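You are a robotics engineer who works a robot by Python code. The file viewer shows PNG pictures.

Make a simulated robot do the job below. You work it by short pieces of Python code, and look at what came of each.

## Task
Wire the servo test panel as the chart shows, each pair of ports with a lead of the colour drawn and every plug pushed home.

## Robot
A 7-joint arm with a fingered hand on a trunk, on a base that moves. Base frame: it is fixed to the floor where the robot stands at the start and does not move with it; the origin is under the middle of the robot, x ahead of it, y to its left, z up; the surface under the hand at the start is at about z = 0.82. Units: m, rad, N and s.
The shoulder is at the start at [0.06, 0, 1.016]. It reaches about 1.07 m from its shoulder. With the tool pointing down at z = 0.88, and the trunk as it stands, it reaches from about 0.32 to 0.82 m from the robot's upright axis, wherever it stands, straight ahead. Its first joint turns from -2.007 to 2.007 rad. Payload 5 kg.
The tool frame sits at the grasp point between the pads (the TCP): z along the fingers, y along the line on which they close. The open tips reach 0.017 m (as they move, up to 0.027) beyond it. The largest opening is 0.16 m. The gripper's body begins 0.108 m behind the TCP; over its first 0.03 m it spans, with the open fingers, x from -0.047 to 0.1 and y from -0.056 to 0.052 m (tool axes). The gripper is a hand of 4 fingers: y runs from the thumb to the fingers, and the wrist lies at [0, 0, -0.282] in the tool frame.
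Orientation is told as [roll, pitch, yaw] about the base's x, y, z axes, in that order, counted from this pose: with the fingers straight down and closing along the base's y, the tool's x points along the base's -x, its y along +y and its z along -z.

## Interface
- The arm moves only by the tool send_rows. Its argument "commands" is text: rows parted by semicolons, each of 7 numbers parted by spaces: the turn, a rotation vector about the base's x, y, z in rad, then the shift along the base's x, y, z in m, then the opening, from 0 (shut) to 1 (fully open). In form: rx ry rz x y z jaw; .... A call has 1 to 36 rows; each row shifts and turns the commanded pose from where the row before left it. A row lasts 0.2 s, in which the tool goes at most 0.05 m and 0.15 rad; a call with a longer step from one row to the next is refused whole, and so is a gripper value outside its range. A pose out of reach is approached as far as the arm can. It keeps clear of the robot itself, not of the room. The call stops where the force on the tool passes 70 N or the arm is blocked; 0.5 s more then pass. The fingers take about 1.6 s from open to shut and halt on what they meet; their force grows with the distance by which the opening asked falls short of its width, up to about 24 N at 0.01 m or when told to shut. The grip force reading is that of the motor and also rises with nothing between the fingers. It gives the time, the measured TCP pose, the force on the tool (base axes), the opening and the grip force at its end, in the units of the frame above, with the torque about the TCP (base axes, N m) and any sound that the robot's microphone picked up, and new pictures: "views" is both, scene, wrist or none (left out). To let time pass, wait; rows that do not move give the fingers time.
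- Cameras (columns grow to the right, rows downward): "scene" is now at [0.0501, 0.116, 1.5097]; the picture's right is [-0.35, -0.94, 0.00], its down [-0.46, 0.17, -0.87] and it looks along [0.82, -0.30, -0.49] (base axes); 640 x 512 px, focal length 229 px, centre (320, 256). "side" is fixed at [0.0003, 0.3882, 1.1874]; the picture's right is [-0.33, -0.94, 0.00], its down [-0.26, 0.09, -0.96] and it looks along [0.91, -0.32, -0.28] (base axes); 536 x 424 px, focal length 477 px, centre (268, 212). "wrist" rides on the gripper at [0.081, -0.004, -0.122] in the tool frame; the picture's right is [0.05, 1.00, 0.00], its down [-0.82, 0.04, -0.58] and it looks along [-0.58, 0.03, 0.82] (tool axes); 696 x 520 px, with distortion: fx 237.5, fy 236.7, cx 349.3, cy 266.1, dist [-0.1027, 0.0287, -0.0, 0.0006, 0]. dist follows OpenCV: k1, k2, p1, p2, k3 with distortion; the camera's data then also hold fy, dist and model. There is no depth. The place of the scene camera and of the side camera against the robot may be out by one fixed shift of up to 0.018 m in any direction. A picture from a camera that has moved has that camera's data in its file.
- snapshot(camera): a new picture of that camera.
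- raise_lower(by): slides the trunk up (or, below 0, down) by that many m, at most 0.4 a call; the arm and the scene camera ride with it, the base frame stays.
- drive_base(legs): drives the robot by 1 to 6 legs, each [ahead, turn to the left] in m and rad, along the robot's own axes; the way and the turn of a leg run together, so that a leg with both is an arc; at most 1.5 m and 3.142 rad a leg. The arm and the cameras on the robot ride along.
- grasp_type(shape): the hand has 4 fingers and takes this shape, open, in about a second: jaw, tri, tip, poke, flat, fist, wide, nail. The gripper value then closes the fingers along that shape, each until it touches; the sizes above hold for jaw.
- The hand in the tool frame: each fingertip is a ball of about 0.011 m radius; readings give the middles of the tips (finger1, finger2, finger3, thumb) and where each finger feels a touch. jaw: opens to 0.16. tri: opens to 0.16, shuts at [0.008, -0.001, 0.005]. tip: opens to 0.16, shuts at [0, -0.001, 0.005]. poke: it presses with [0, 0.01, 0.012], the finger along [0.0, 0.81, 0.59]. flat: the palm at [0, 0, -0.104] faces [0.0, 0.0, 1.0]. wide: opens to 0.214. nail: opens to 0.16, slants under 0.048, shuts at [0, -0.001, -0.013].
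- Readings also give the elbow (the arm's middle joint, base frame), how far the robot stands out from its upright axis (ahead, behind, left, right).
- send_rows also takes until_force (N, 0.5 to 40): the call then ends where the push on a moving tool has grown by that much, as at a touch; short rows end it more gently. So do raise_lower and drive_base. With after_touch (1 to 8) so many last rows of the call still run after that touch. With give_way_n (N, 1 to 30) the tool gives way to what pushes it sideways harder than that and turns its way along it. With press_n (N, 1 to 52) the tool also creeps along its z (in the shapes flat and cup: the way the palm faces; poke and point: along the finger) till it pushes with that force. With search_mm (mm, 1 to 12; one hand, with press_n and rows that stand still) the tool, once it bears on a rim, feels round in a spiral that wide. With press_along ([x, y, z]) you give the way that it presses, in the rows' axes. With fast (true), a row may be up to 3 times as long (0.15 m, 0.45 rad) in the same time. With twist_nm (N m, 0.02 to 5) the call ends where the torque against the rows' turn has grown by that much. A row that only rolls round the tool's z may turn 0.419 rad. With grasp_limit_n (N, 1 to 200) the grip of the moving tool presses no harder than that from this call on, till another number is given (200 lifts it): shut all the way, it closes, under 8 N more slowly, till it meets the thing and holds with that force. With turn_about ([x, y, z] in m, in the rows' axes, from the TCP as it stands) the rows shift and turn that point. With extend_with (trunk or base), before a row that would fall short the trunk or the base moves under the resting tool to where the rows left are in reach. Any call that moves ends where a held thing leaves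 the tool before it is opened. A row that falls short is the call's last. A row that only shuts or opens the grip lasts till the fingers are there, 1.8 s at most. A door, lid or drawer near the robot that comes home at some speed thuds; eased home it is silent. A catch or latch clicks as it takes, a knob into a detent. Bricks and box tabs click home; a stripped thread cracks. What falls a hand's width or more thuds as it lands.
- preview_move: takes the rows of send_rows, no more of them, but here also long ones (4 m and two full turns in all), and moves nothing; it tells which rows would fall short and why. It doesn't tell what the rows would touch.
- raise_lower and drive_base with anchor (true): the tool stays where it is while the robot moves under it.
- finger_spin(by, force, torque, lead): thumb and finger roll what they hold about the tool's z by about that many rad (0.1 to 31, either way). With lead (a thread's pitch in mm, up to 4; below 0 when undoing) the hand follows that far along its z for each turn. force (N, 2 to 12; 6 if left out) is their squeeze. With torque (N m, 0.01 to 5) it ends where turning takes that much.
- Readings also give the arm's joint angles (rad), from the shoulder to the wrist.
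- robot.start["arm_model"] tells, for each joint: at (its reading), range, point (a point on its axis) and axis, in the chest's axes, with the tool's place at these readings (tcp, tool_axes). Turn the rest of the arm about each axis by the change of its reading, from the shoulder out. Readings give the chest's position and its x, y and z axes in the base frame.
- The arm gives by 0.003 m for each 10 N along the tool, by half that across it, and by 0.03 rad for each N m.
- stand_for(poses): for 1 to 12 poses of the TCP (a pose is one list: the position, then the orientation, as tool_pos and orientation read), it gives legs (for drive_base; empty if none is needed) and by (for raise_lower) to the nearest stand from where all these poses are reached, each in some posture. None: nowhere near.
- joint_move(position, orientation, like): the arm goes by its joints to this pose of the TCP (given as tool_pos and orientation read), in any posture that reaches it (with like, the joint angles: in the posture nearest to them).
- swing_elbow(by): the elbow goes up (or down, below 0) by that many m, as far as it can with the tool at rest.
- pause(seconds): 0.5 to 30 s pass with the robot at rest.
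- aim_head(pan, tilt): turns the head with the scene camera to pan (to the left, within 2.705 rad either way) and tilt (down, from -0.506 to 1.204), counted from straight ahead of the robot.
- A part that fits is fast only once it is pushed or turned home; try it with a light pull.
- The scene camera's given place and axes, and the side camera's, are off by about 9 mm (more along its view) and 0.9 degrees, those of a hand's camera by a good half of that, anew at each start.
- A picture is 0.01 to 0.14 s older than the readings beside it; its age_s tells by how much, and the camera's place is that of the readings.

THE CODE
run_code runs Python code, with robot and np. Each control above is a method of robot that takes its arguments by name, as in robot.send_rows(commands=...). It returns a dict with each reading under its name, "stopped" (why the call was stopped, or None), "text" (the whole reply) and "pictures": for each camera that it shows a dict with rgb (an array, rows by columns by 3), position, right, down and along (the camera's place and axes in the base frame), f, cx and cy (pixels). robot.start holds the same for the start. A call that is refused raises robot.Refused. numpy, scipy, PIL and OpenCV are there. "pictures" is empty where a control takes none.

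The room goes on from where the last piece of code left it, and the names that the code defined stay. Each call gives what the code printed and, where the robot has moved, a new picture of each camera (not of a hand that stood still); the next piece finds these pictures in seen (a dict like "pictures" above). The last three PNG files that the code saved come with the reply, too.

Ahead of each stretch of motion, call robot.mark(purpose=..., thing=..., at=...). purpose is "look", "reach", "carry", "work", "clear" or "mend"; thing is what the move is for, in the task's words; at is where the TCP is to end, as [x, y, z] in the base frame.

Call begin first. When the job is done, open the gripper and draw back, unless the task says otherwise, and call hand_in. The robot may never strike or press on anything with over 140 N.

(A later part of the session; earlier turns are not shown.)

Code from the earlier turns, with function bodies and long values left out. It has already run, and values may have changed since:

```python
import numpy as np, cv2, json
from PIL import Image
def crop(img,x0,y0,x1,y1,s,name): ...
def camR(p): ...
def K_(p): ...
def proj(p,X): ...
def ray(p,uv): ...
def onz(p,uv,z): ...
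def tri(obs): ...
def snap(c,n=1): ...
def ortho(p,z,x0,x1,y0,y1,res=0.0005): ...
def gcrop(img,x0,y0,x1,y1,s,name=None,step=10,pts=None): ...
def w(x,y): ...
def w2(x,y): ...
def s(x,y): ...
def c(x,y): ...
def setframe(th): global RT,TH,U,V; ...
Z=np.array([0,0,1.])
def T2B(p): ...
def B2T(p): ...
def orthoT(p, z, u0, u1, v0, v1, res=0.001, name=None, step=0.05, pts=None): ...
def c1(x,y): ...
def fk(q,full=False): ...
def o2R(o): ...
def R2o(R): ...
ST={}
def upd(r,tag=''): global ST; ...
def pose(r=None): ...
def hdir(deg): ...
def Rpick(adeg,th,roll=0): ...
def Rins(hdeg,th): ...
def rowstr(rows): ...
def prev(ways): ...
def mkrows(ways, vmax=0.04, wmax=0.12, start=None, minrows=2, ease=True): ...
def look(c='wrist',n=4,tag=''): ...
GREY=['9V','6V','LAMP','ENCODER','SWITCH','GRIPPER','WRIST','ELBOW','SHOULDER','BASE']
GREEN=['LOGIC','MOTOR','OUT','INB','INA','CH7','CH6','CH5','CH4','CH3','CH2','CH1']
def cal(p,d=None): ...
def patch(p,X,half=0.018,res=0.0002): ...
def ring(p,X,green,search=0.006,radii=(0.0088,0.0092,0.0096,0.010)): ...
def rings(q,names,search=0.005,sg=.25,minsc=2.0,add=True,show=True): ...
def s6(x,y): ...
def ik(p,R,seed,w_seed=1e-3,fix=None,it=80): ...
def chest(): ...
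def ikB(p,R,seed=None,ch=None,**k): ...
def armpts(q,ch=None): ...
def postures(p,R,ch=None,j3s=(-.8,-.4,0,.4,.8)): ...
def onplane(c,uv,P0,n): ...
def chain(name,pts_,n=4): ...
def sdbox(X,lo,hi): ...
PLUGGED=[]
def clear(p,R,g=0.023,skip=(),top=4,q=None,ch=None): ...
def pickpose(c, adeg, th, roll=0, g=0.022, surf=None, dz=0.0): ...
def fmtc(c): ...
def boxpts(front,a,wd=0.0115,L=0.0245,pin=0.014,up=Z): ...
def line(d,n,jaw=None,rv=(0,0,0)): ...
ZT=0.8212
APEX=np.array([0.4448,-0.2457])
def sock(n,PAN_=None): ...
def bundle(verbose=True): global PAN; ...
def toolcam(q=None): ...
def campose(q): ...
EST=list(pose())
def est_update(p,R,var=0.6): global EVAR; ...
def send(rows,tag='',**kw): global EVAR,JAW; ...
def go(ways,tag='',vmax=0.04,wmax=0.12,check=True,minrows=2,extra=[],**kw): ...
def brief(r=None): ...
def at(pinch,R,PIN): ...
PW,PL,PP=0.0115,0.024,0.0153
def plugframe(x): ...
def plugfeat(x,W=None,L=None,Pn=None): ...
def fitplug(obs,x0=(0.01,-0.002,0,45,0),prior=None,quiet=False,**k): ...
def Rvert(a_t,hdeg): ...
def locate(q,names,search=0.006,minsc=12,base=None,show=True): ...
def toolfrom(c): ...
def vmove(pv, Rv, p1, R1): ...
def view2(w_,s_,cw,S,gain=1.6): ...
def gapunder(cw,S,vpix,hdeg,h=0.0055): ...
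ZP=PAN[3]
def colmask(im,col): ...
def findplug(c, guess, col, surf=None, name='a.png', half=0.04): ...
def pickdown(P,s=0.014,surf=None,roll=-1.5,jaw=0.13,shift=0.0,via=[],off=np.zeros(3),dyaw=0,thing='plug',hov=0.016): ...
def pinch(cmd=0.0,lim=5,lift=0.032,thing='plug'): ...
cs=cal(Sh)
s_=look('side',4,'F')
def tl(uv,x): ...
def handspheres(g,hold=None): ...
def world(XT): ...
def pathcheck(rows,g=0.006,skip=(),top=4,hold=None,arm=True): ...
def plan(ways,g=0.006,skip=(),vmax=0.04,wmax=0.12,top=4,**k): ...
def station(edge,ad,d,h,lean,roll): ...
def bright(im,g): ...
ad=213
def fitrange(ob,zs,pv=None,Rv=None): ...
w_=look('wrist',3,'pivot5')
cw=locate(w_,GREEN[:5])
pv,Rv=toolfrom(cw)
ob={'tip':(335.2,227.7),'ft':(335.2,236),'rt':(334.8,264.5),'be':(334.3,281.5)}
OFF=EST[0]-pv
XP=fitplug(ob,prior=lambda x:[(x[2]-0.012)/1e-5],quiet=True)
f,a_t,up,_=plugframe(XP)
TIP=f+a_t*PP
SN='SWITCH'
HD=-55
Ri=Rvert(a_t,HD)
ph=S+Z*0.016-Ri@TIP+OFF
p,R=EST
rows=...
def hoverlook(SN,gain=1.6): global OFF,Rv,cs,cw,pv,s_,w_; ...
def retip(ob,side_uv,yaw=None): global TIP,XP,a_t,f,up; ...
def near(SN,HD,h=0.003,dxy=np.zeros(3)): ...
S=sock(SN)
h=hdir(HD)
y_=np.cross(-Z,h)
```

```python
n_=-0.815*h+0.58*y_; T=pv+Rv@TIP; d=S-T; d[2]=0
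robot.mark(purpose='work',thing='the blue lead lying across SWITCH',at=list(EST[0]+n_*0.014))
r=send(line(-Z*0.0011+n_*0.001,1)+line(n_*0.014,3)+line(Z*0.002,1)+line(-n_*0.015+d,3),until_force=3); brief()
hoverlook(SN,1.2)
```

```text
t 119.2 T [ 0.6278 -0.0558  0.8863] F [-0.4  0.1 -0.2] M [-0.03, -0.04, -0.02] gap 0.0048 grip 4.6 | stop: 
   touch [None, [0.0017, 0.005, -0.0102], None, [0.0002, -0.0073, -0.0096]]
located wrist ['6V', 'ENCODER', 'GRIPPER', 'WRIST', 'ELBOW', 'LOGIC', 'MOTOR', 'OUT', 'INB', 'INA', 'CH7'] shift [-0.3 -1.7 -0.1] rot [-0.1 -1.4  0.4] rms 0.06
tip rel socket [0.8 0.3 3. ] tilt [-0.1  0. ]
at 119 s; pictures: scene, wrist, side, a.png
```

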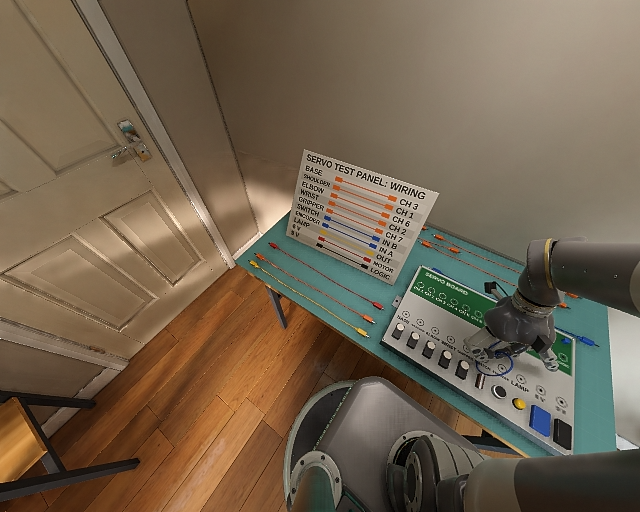

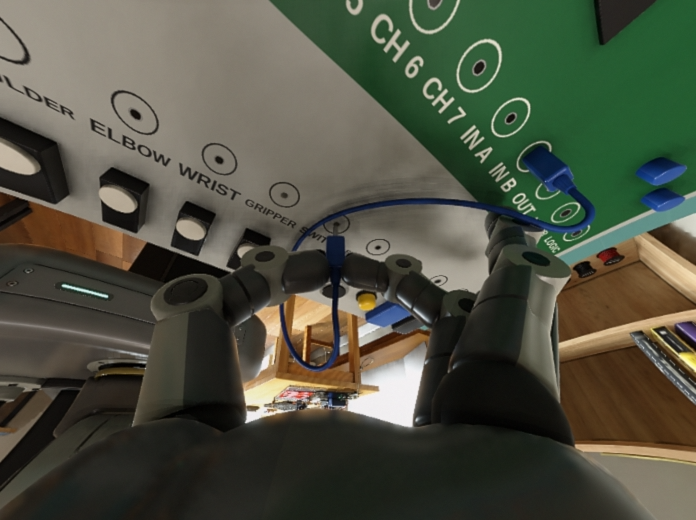

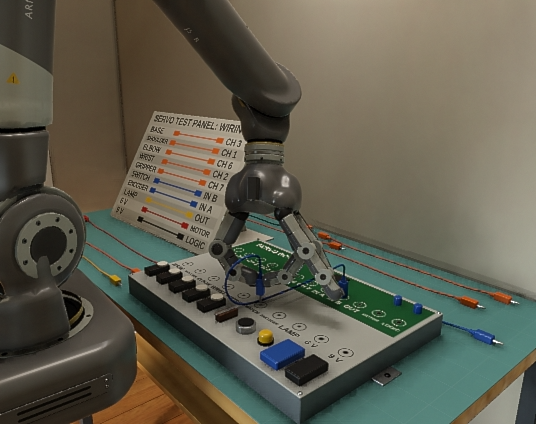

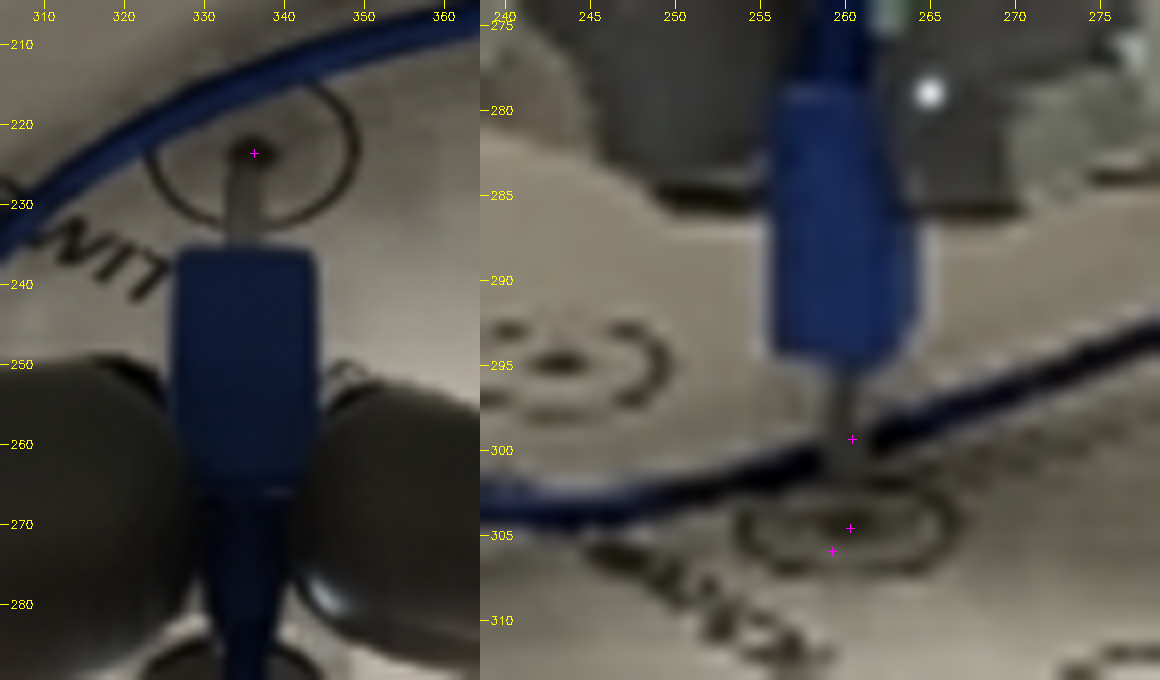

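```python
def maxin():
    # how deep the pin can go before a spare finger meets the panel
    t=np.array(ST['fingertips'])[[0,2]]@Rv.T; return (t[:,2].min()-0.0105)-(Rv@TIP)[2]
print('room %.1f'%(maxin()*1e3))
T=pv+Rv@TIP; d=S-T; hgt=-d[2]; d[2]=0; dep=min(0.0095,maxin()-0.0005)
robot.mark(purpose='work',thing='blue plug into SWITCH',at=list(EST[0]+d-Z*(hgt+dep)))
r=send(line(d-Z*0.0005,2,0.0)+line(-Z*(hgt+dep-0.0005),7,0.0),until_force=5,grasp_limit_n=8); brief()
w_=look('wrist',3,'in1'); s_=look('side',4,'in1')
cw=locate(w_,GREY+GREEN); pv,Rv=toolfrom(cw); print('tip rel socket',B2T(pv+Rv@TIP-S)*1e3)
view2(w_,s_,cw,S,1.3)
```

```text
room 11.6
t 121.4 T [ 0.6281 -0.0556  0.8746] F [-0.3 -0.4  3.1] M [0.03, 0.03, 0.02] gap 0.0045 grip 8.2 | stop: 
   touch [None, [0.0007, 0.0047, -0.0081], None, [0.001, -0.0069, -0.007]]
located wrist ['GRIPPER', 'WRIST', 'ELBOW', 'LOGIC', 'MOTOR', 'OUT', 'INB', 'INA', 'CH7'] shift [-0.8 -2.1 -0.7] rot [-0.2 -1.5 -0.1] rms 0.05
tip rel socket [ 0.5508 -0.3113 -8.1875]
at 121 s; pictures: scene, wrist, side, a.png
```

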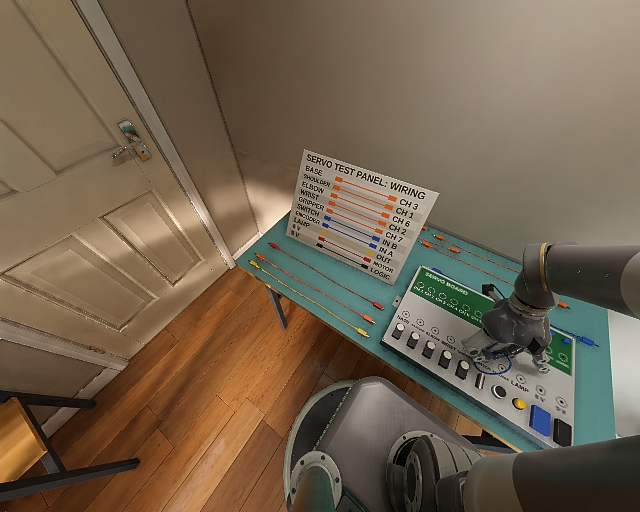

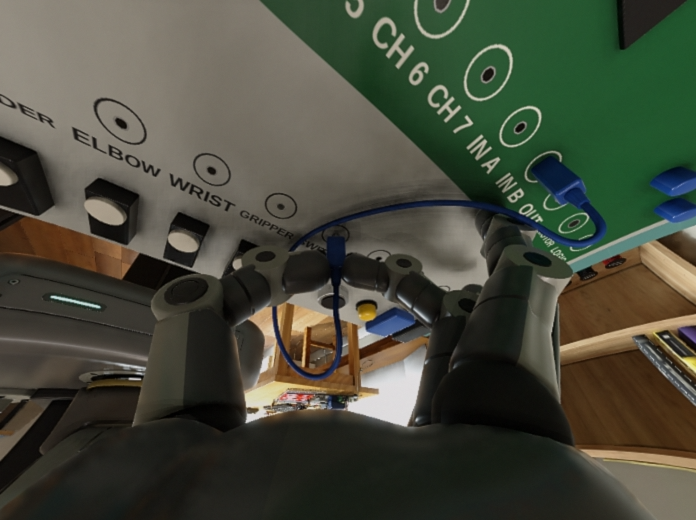

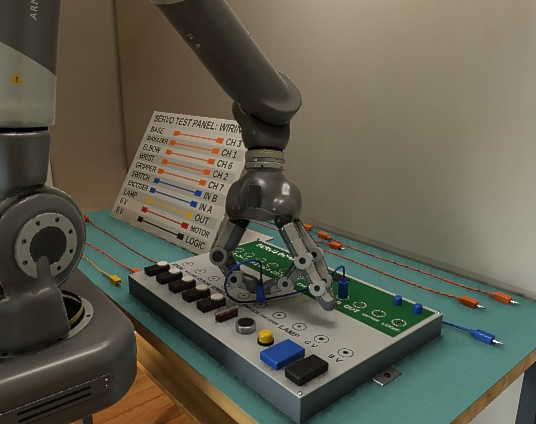

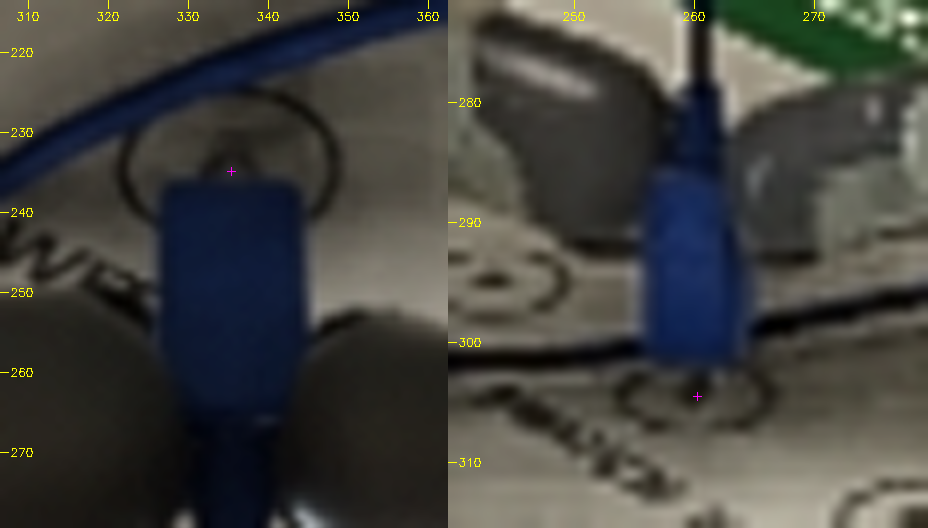

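```python
g0=gapunder(cw,S,236,HD); print('gap',g0)
est_update(*campose(w_)); OFF=EST[0]-pv
Rs=Rpick(HD,0); ps=S+Z*(g0*1e-3+PL+0.002)+Rs[:,1]*0.002+OFF
robot.mark(purpose='work',thing='blue plug into SWITCH',at=list(ps-Z*0.012))
r=send(line(Z*0.001,1,0.095)+[[0,0,0,0,0,0,0.095]]); brief()
r=send(mkrows([(ps,Rs,0.095)],0.008,0.09,start=tuple(EST))+[[0,0,0,0,0,0,0.0]],grasp_limit_n=8); brief()
w_=look('wrist',3,'sh1'); s_=look('side',4,'sh1'); cw=locate(w_,GREY+GREEN); view2(w_,s_,cw,S,1.3)
```

```text
gap 6.626359338781837
t 122.2 T [ 0.6276 -0.057   0.8756] F [-0.4  0.7 -0.3] M [0.03, 0.0, -0.02] gap 0.0149 grip 0.1 | stop: 
t 125.2 T [ 0.6276 -0.0561  0.8878] F [-0.1  0.8  0.8] M [0.02, 0.01, 0.01] gap 0.0032 grip 8.4 | stop: 
   touch [None, [0.0017, 0.0028, -0.0087], None, [0.0022, -0.0048, -0.0096]]
located wrist ['GRIPPER', 'WRIST', 'ELBOW', 'SHOULDER', 'LOGIC', 'OUT', 'INB', 'INA', 'CH7', 'CH6'] shift [-0.7 -2.7 -0.4] rot [ 1.3 -1.5  2.1] rms 0.06
at 125 s; pictures: scene, wrist, side, a.png
```

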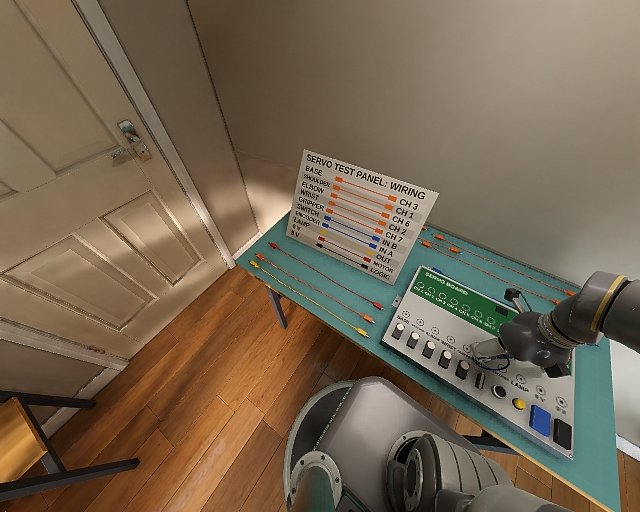

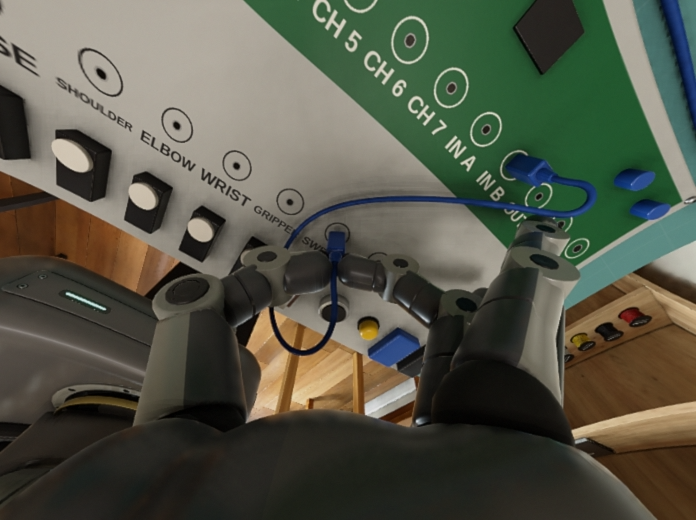

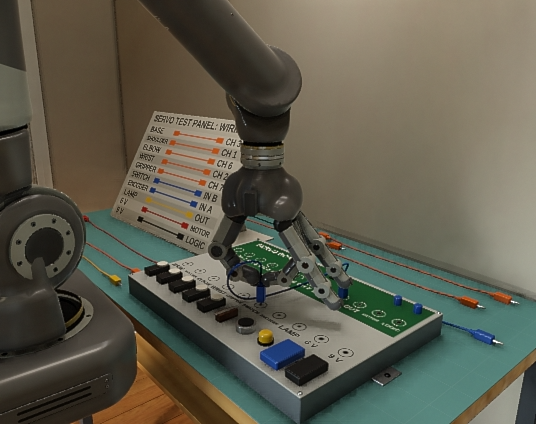

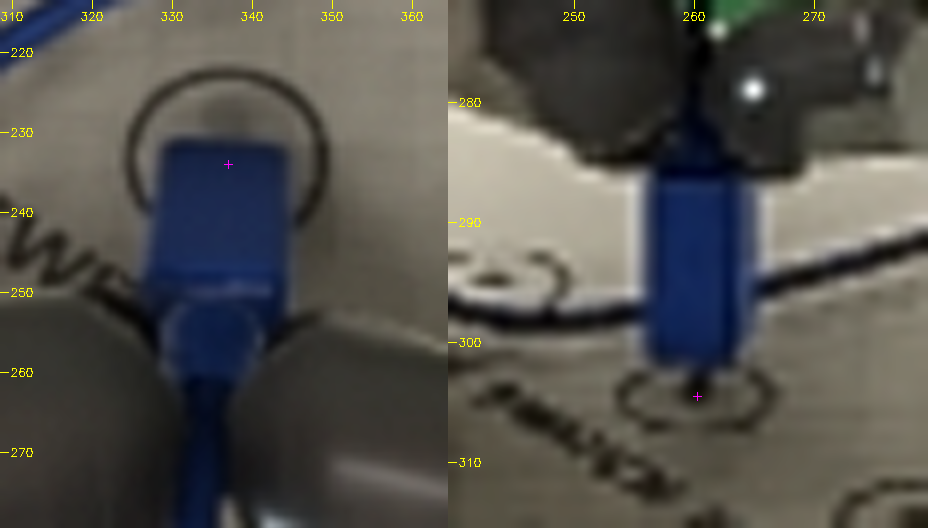

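```python
def pushhome(total=0.018,step=0.0045,lim=20,fmax=24):
    done=0; heard=False
    while done<total-1e-6:
        r=send(line(-Z*step,3,0.0),until_force=14,grasp_limit_n=lim); done+=step; brief()
        if 'snap' in r['text']: heard=True; break
        if r['stopped'] or r['contact_force'][2]>fmax: break
    return heard
print(pushhome())
w_=look('wrist',3,'sh2'); s_=look('side',4,'sh2'); cw=locate(w_,GREY+GREEN); view2(w_,s_,cw,S,1.5)
```

```text
t 126.3 T [ 0.6276 -0.0568  0.8852] F [-0.1  0.   8. ] M [0.01, -0.02, -0.02] gap 0.0021 grip 19.8 | stop: 
   touch [None, [0.0024, 0.003, -0.0068], None, [0.0022, -0.0055, -0.0063]]
t 127.3 T [ 0.6294 -0.0576  0.882 ] F [-0.6  1.   8.9] M [-0.02, 0.03, -0.02] gap 0.0021 grip 20.0 | stop: 
   touch [None, [0.0025, 0.003, -0.0067], None, [0.0023, -0.0055, -0.0083]]
t 128.3 T [ 0.628  -0.0573  0.8789] F [ 0.   2.8 15.4] M [-0.01, -0.07, 0.0] gap 0.0031 grip 20.3 | stop: 
   touch [None, [0.0026, 0.0027, -0.0081], None, [0.0017, -0.0047, -0.0082]]
   heard snap
True
located wrist ['GRIPPER', 'WRIST', 'ELBOW', 'SHOULDER', 'LOGIC', 'MOTOR', 'OUT', 'INB', 'INA', 'CH7', 'CH6'] shift [-1.5 -0.6  0.2] rot [ 0.6 -2.9 -1.3] rms 0.08
at 128 s; pictures: scene, wrist, side, a.png
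```

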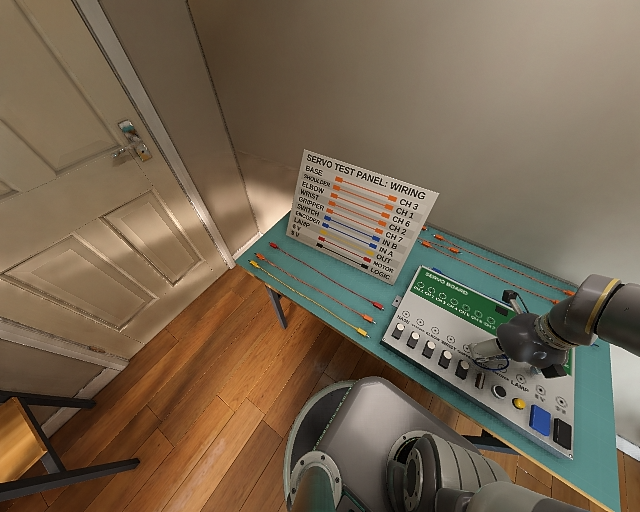

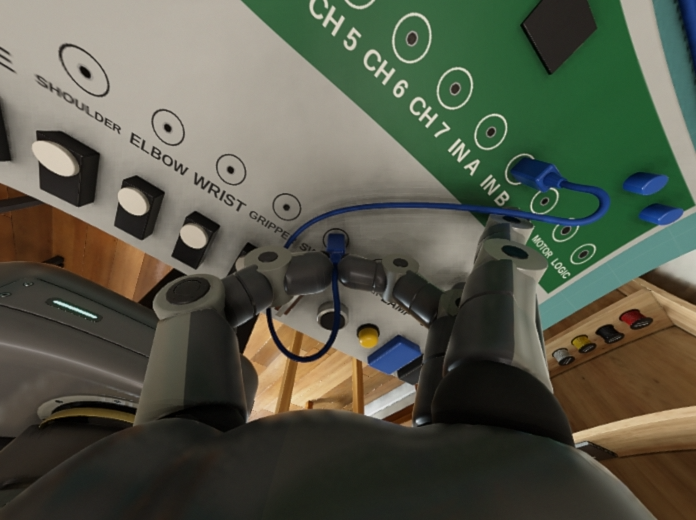

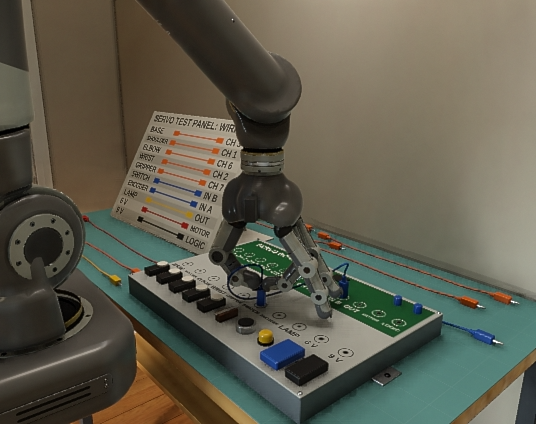

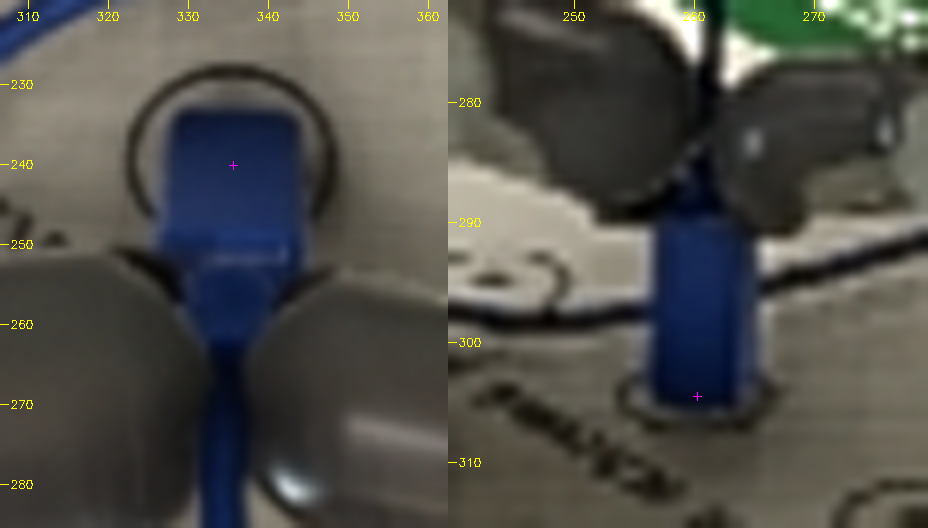

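```python
print('gap',gapunder(cw,S,233.2,HD)); PLUGGED.append('SWITCH')
def letgo(SN,back=0.004,jaw=0.13):
    robot.mark(purpose='clear',thing='plug in '+SN,at=list(EST[0]+Z*0.06))
    r=send(line(Z*back,2,0.0)+[[0,0,0,0,0,0,jaw]]+[[0,0,0,0,0,0,jaw]]); 
letgo(SN)
p,R=EST
robot.mark(purpose='reach',thing='near plug of the second blue lead',at=list(T2B([0.397,-0.2816,0.822])))
rows=plan([(p+Z*0.075,R,0.13),(T2B([0.50,-0.17,0.975]),Rpick(-115,0),0.13),(T2B([0.397,-0.279,0.89]),Rpick(180,0,-1.5),0.13)],g=0.021)
r=send(rows); brief()
w_=look('wrist',4,'toB1'); est_update(*campose(w_)); cw=locate(w_,GREY+GREEN); pv,Rv=toolfrom(cw); OFF=EST[0]-pv; print(B2T(OFF)*1e3)
PB=findplug(cw,np.array([0.395,-0.2816,180]),'blue')
```

```text
gap -0.18501330364785995
clearance: nail/plug SWITCH 7.2@0; fingertip/plug SWITCH 9.5@0; thumbtip/plug SWITCH 11.1@0; finger/plug SWITCH 15.0@0 | rows 23 q [ 0.    0.66 -0.67  1.49  0.03  1.37  1.96]
t 135.2 T [ 0.3963 -0.2797  0.8876] F [-0.2  0.3  1.3] M [0.0, 0.01, -0.02] gap 0.0211 grip 0.0 | stop: 
located wrist ['OUT'] shift [-0.2 -0.3 -0.4] rot [ 0.8 -0.7 -0. ] rms 0.01
[0.1357 0.6615 0.5778]
blue plug at [ 0.3961 -0.2786] dir 181.0 fit 0.94
at 135 s; pictures: scene, wrist, side, a.png
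```

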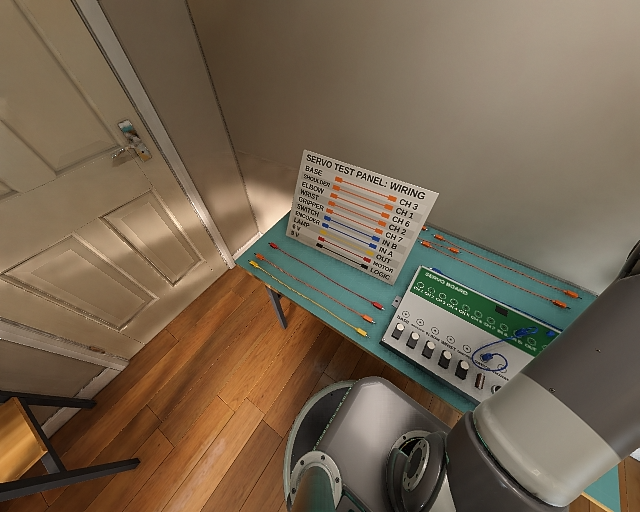

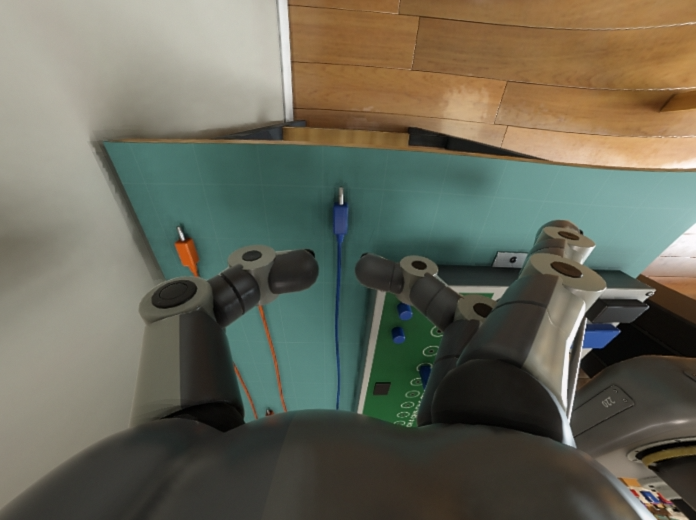

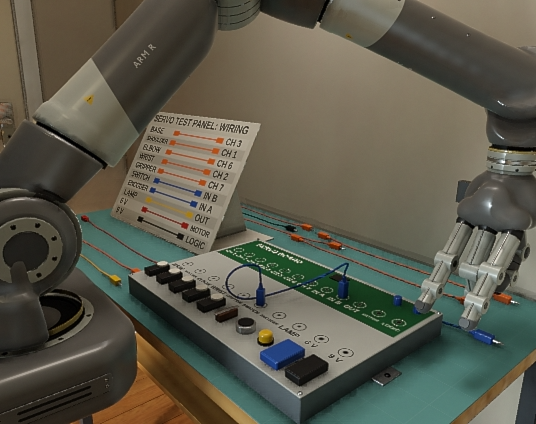

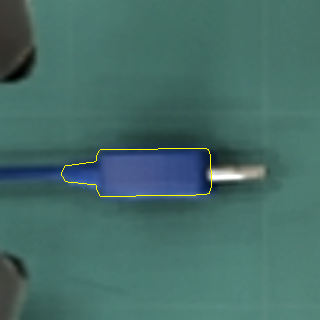

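```python
def pickpose(P,s=0.015,surf=None,roll=-2.0,shift=0.0,dyaw=0):
    surf=ZT if surf is None else surf
    a=hdir(P[2]); R=Rpick(P[2]+dyaw,0,roll); pin=T2B([P[0],P[1],surf])+a*(PL/2-s); y=R[:,1]*[1,1,0]; y/=np.linalg.norm(y)
    return pin+y*(0.0025+shift),R
NOTIP={('nail','table'),('thumbtip','table'),('fingertip','table'),('thumb','table'),('finger','table')}
def pick(P,thing,s=0.015,jaw=0.125,via=[],lift=0.032,surf=None,**k):
    surf=ZT if surf is None else surf
    pg,R=pickpose(P,s,surf,**k); print('at grip:',fmtc(clear(pg,R,jaw*.16,NOTIP,top=3))); pg=pg+OFF*[1,1,0]
    robot.mark(purpose='reach',thing=thing,at=list(pg))
    ways=via+([(pg+Z*0.04,R,jaw)] if EST[0][2]-pg[2]>0.055 or via else [])+[(pg+Z*0.02,R,jaw),(pg+Z*0.006,R,jaw)]
    rows=plan(ways,g=jaw*.16,skip=NOTIP,vmax=0.03)
    if rows is None: return False
    send(rows); r=send(line(-Z*0.012,6),until_force=2.5); brief(); hgt=pose()[0][2]-surf; print('over surface %.1f'%(hgt*1e3))
    if hgt>0.0022: return False
    r=send([[0,0,0,0,0,0,0.]]*2,grasp_limit_n=5,press_n=3)
    robot.mark(purpose='carry',thing=thing,at=list(EST[0]+Z*lift))
    r=send(line(Z*lift,4)); brief()
    t=r.get('touch'); return bool(t and t[1] and t[3] and t[1][2]<-0.008 and t[3][2]<-0.008 and not r['stopped'])
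def relook(names=None,tag='',n=3):
    global w_,cw,pv,Rv,OFF
    w_=look('wrist',n,tag); est_update(*campose(w_)); cw=locate(w_,names or GREY+GREEN,show=False); pv,Rv=toolfrom(cw); OFF=EST[0]-pv; print('OFF',(B2T(OFF)*1e3).round(1))
def handcrop(g=1.8,pts=None,name='a.png'): return gcrop(bright(w_['rgb'],g),305,200,365,295,6,name,10,pts)
ST_NB=(np.array([0.4448,-0.2432]),213)
def tocorner(st,s,thing,via=[],roll=-9,lean0=0):
    p0,R0_=station(st[0],st[1],0.0305-s,0.008,lean0,roll); p,R=EST
    rows=plan(via+[(p0+Z*0.014,R0_,0.),(p0,R0_,0.)],vmax=0.03,wmax=0.1)
    if rows is None: return False
    robot.mark(purpose='carry',thing=thing,at=list(p0)); r=send(rows); brief(); relook(tag='corner'); return not r['stopped']
ok=pick(PB,'near plug of the second blue lead',s=0.015,lift=0.04)
if ok: ok=tocorner(ST_NB,0.015,'near plug of the second blue lead')
else: relook()
handcrop(pts=proj(cw,T2B([[*APEX,ZP]])))
```

```text
at grip: spare/panel 4.5; spare/table 6.3; spare/caps 28.0
clearance: spare/panel 4.7@4; spare/table 12.3@4; spare/caps 30.6@4; finger/panel 32.9@4 | rows 5 q [ 0.01  0.73 -0.65  1.55  0.12  1.23  1.96]
t 138.3 T [ 0.3983 -0.2766  0.8204] F [ 0.3 -0.6  1.9] M [-0.01, -0.03, 0.03] gap 0.0196 grip 0.1 | stop: stopped in row 6: the force on the tool changed by as much as was aske
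   touch [None, None, None, [-0.0004, -0.0225, -0.0013]]
over surface -0.8
t 141.1 T [ 0.3969 -0.2766  0.8579] F [-0.4 -0.6 -0.4] M [0.01, -0.02, -0.02] gap 0.0083 grip 4.7 | stop: 
   touch [None, [-0.0002, 0.005, -0.0121], None, [0.0004, -0.0072, -0.0133]]
clearance: spare/panel 8.2@0; nail/panel 9.9@8; thumbtip/panel 15.1@8; thumb/panel 18.5@8 | rows 9 q [-0.07  0.61 -0.6   1.62 -0.14  1.27  1.59]
t 143.4 T [ 0.4306 -0.2506  0.8647] F [0.2 0.9 0.3] M [0.0, 0.03, 0.02] gap 0.0083 grip 4.6 | stop: 
   touch [None, [0.0, 0.0056, -0.0122], None, [-0.0004, -0.0061, -0.0141]]
OFF [ 0.1  0.7 -0.3]
at 144 s; pictures: scene, wrist, side, a.png
```

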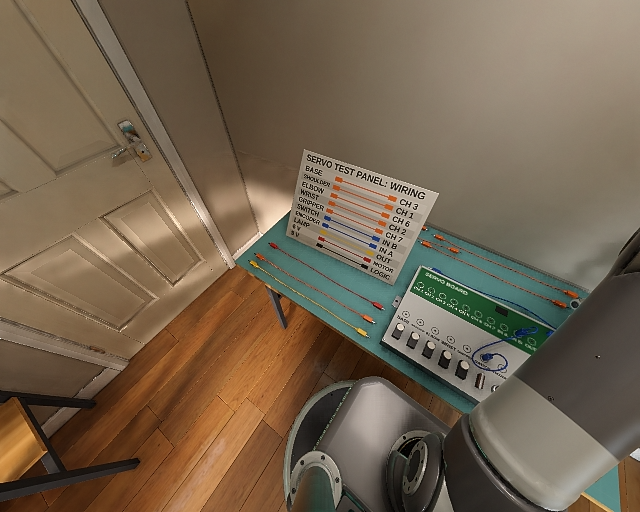

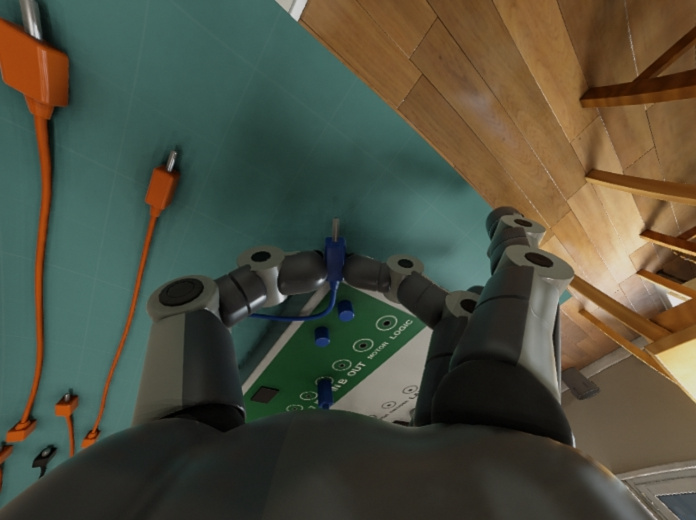

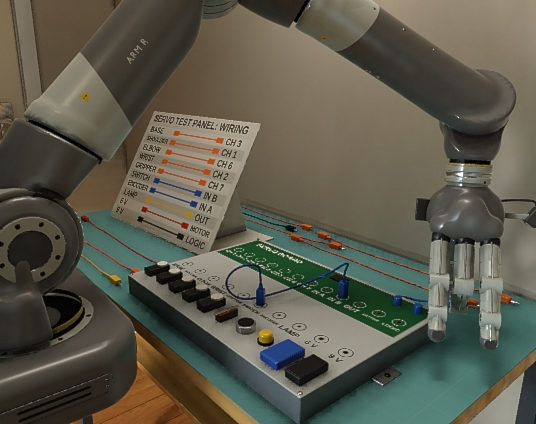

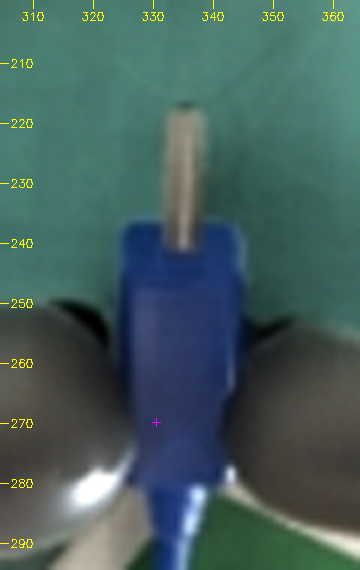

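```python
def pivot(st,s,thing,lean=24,roll=-9,lean0=0,dend=0.0185):
    d0=0.0305-s
    pa,Ra=station(st[0],st[1],d0+0.001,-0.007,lean0+3,roll); p1,R1=station(st[0],st[1],dend+max(0,lean-22)*0.00012,-0.0135+max(0,lean-22)*0.00014,lean,roll)
    rows=plan([(pa,Ra,0.),(p1,R1,0.)],wmax=0.07,vmax=0.005,top=3)
    if rows is None: return False
    robot.mark(purpose='work',thing=thing,at=list(p1)); r=send(rows,until_force=4.5); brief(); o=OFF.copy(); relook(tag='pivot')
    print('visual - wanted',(B2T(pv-p1+o*[1,1,0])*1e3).round(1)); return not r['stopped']
pivot(ST_NB,0.0145,'near plug of the second blue lead',lean=24,dend=0.019)
handcrop(2,pts=proj(cw,T2B([[*APEX,ZP]])))
```

```text
clearance: thumbtip/panel 5.3@9; nail/panel 7.1@2; fingertip/panel 8.0@10 | rows 11 q [-0.4   0.54 -0.8   1.97 -0.15  0.61  2.05]
t 146.0 T [ 0.4293 -0.2509  0.843 ] F [-1.9 -2.1  0.9] M [0.01, -0.01, 0.0] gap 0.0057 grip 4.8 | stop: 
   touch [None, [0.0006, 0.0036, -0.01], None, [0.0006, -0.0069, -0.0119]]
OFF [-1.   0.9 -1. ]
visual - wanted [1.8 0.2 0.9]
at 146 s; pictures: scene, wrist, side, a.png
```

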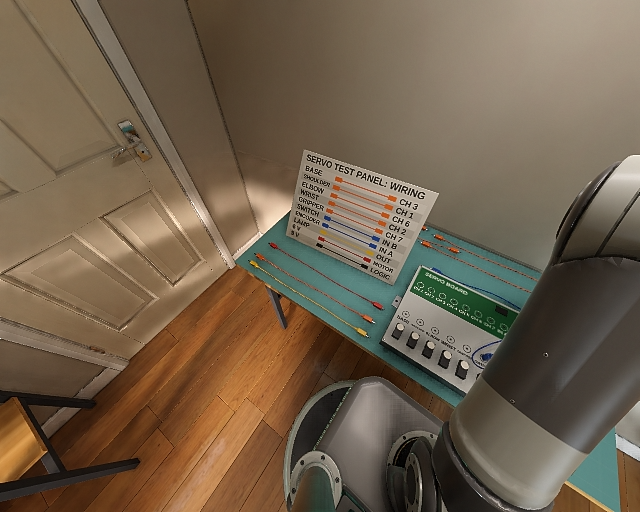

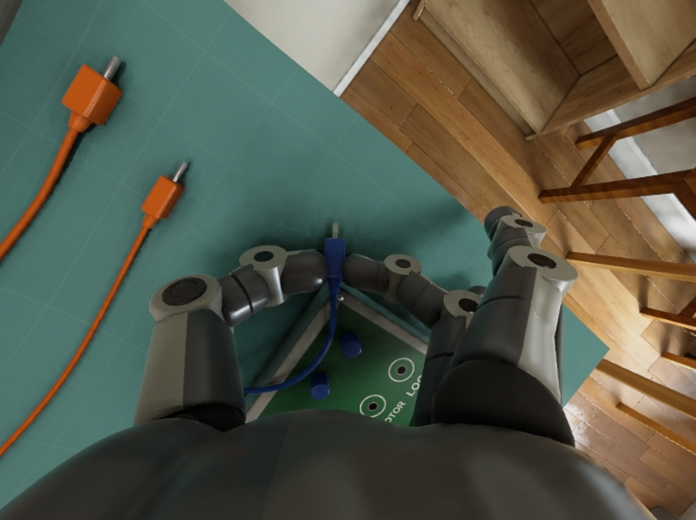

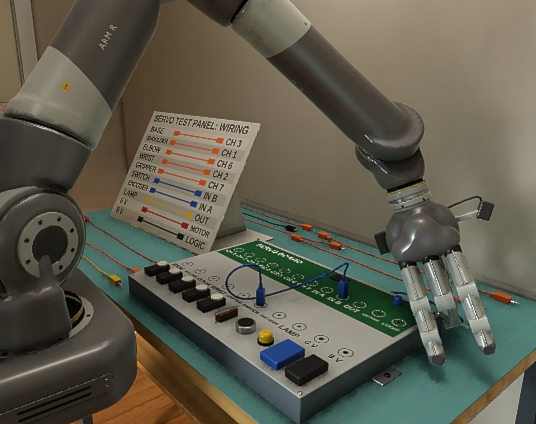

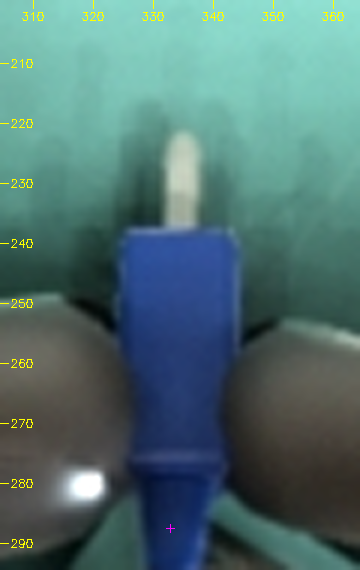

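```python
def edgefit(x):
    f,a,up,_=plugframe(x); E=(T2B([*ST_NB[0],ZP])-pv)@Rv-f; return -E@a*1e3,E@up*1e3
ob={'tip':(335,221.3),'ft':(334.5,237.3),'rt':(334,276.3)}
zs=(0,0.003,0.006,0.009,0.012); fitrange(ob,zs,pv,Rv)
print([np.round(edgefit(fitplug(ob,prior=lambda x:[(x[2]-zf)/1e-5],quiet=True)),1) for zf in zs])
gcrop(bright(w_['rgb'],2),310,215,360,310,9,'a.png',10)
```

```text
zf 0 theta 58.0 yaw -2.3 s 16.8 up -2.5 res 0.50 tip over table 19.0
zf 3 theta 55.9 yaw -2.3 s 18.5 up 1.1 res 0.66 tip over table 16.1
zf 6 theta 53.8 yaw -2.3 s 20.0 up 4.8 res 0.83 tip over table 13.3
zf 9 theta 51.5 yaw -2.2 s 21.2 up 8.7 res 1.00 tip over table 10.4
zf 12 theta 49.2 yaw -2.2 s 22.1 up 12.6 res 1.18 tip over table 7.6
[array([27.2, -9.3]), array([29.2, -5.3]), array([30.9, -1.2]), array([32.3,  3.1]), array([33.4,  7.5])]
at 146 s; pictures: a.png
```

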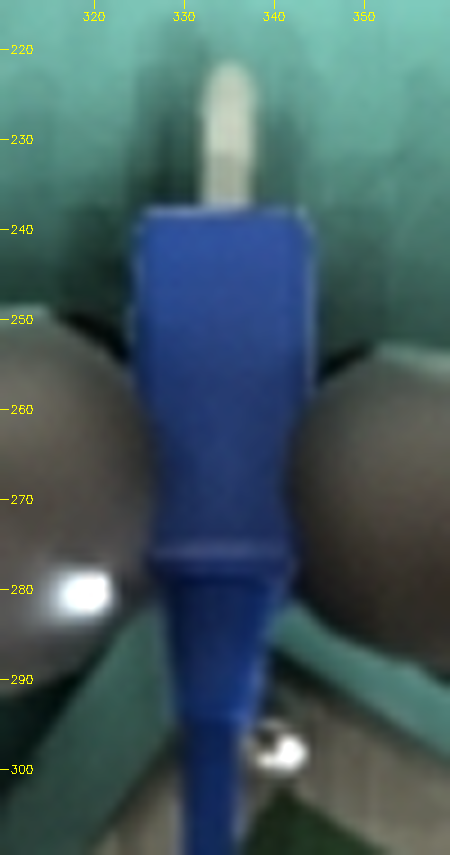

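```python
def pivotmore(st,d,h,lean,roll=-9):
    p1,R1=station(st[0],st[1],d,h,lean,roll); rows=plan([(p1,R1,0.)],wmax=0.05,vmax=0.0025,top=3)
    if rows is None: return False
    robot.mark(purpose='work',thing='tipping the plug',at=list(p1)); r=send(rows,until_force=4); brief(); o=OFF.copy(); relook(tag='pivot')
    print('visual - wanted',(B2T(pv-p1+o*[1,1,0])*1e3).round(1))
pivotmore(ST_NB,0.017,-0.0185,26)
handcrop(2,pts=proj(cw,T2B([[*APEX,ZP]])))
```

```text
clearance: thumbtip/panel 3.5@4; spare/table 6.1@4; fingertip/panel 7.0@3 | rows 5 q [-0.44  0.55 -0.83  2.01 -0.14  0.54  2.1 ]
t 147.4 T [ 0.4288 -0.2505  0.8387] F [-0.3 -2.1  0.1] M [0.05, -0.02, -0.01] gap 0.0049 grip 4.7 | stop: 
   touch [None, [0.0002, 0.0039, -0.0065], None, [0.0004, -0.0078, -0.01]]
OFF [-1.2  0.6 -0.1]
visual - wanted [0.5 0.3 0.1]
at 147 s; pictures: scene, wrist, side, a.png
```

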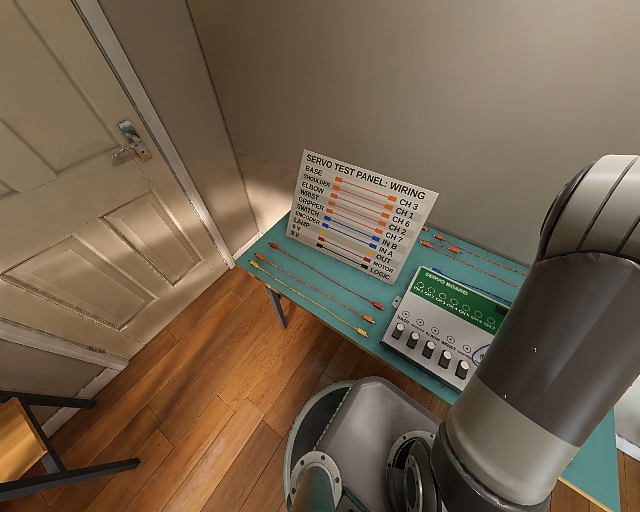

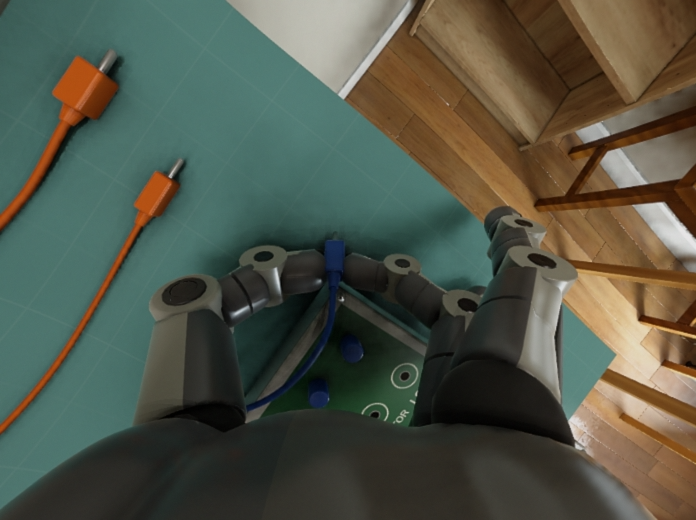

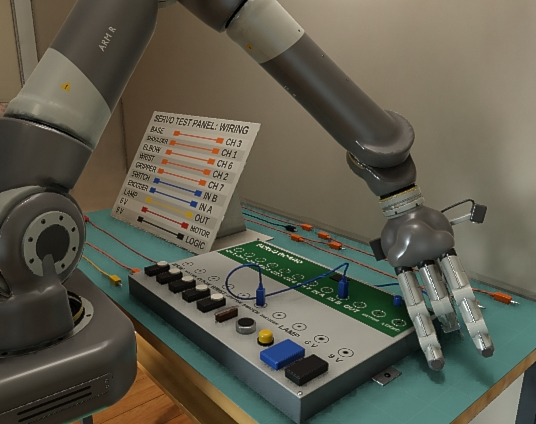

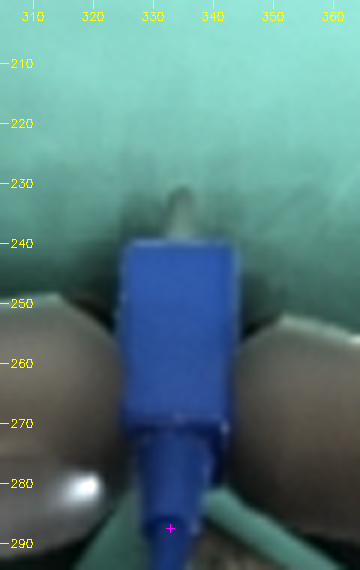

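```python
ob={'tip':(334.7,230.3),'ft':(334.5,239.3),'rt':(333.3,269.5)}
fitrange(ob,(0.002,0.005,0.008),pv,Rv)
XP=fitplug(ob,prior=lambda x:[(x[2]-0.005)/1e-5],quiet=True); f,a_t,up,_=plugframe(XP); TIP=f+a_t*PP
p,R=EST; Ri=Rvert(a_t,0); top=T2B([0.415,-0.315,1.15])
rows=plan([(p+Z*0.035+hdir(213)*0.006,Rpick(214,18,-8),0.),(T2B([0.43,-0.29,1.0]),Rvert(a_t,-85),0.),(top,Ri,0.)],vmax=0.022,wmax=0.13)
robot.mark(purpose='carry',thing='second blue lead',at=list(top))
if rows: r=send(rows); brief()
s_=look('side',3,'dangle'); w_=look('wrist',2,'dangle'); sc_=look('scene',3,'dangle')
gcrop(bright(s_['rgb'],1.3),400,180,536,370,4,'a.png',20)
```

```text
zf 2 theta 77.1 yaw -1.9 s 16.2 up -3.5 res 0.49 tip over table 6.6
zf 5 theta 76.0 yaw -1.9 s 18.8 up -0.9 res 0.57 tip over table 3.4
zf 8 theta 74.9 yaw -1.9 s 21.3 up 1.8 res 0.66 tip over table 0.2
clearance: thumbtip/panel 4.4@0; fingertip/panel 8.5@0; thumb/panel 8.5@0; nail/panel 8.8@0 | rows 24 q [ 0.2   0.44 -0.18  1.05 -0.72  1.85 -1.01]
t 152.6 T [ 0.4158 -0.3134  1.1495] F [-0.6  0.8 -0.2] M [0.03, 0.01, 0.0] gap 0.0041 grip 4.9 | stop: 
   touch [None, [0.0002, 0.0051, -0.0123], None, [-0.0001, -0.0071, -0.0128]]
at 153 s; pictures: scene, wrist, side, a.png
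```

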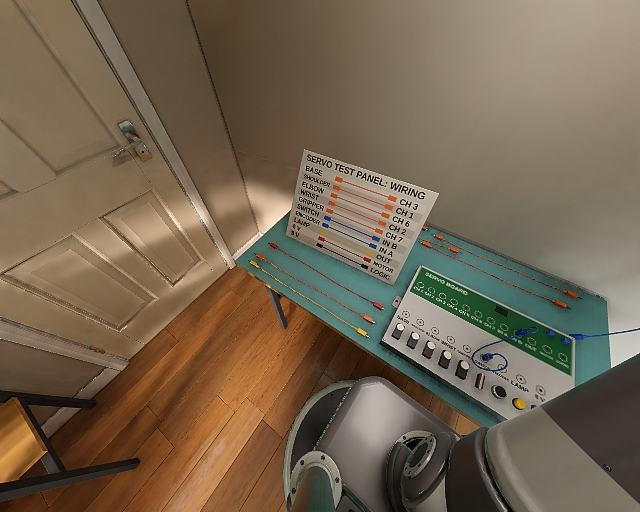

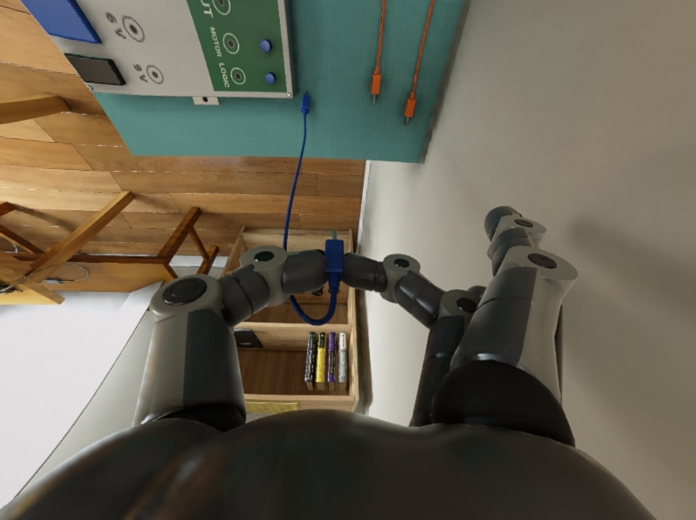

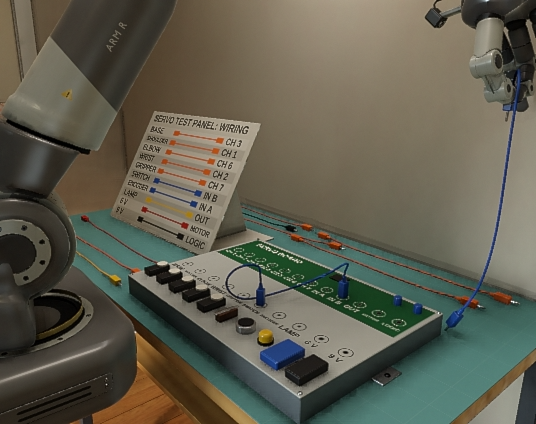

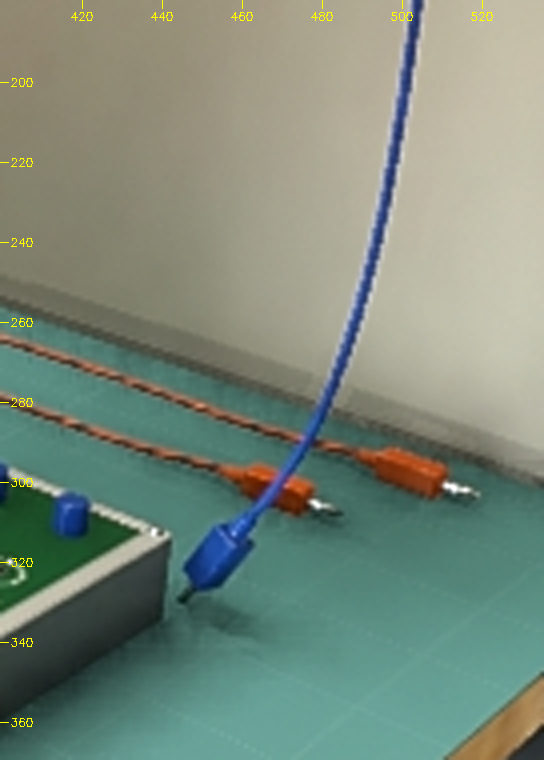

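```python
print(B2T(tri([(cal(w_),(306.5,91)),(cal(s_),(444.5,329.5))])[0]))
robot.mark(purpose='carry',thing='second blue lead',at=list(EST[0]+Z*0.03-V*0.025))
r=send(mkrows([(EST[0]+Z*0.03-V*0.025+U*0.003,None,0.)],0.006,start=tuple(EST))); brief()
s_=look('side',1,'dangle'); w_=look('wrist',1,'dangle')
a=gcrop(bright(s_['rgb'],1.3),440,270,536,360,5,None,10); b=gcrop(bright(w_['rgb'],1.3),265,95,355,185,5,None,10); Image.fromarray(np.hstack([a,b])).save('a.png')
```

```text
[ 0.4441 -0.2601  0.8226]
t 154.9 T [ 0.4168 -0.3398  1.1794] F [-0.3 -0.7 -0.6] M [0.0, 0.04, -0.04] gap 0.0041 grip 4.9 | stop: 
   touch [None, [-0.0001, 0.0043, -0.0121], None, [0.0004, -0.0075, -0.0125]]
at 155 s; pictures: scene, wrist, side, a.png
```

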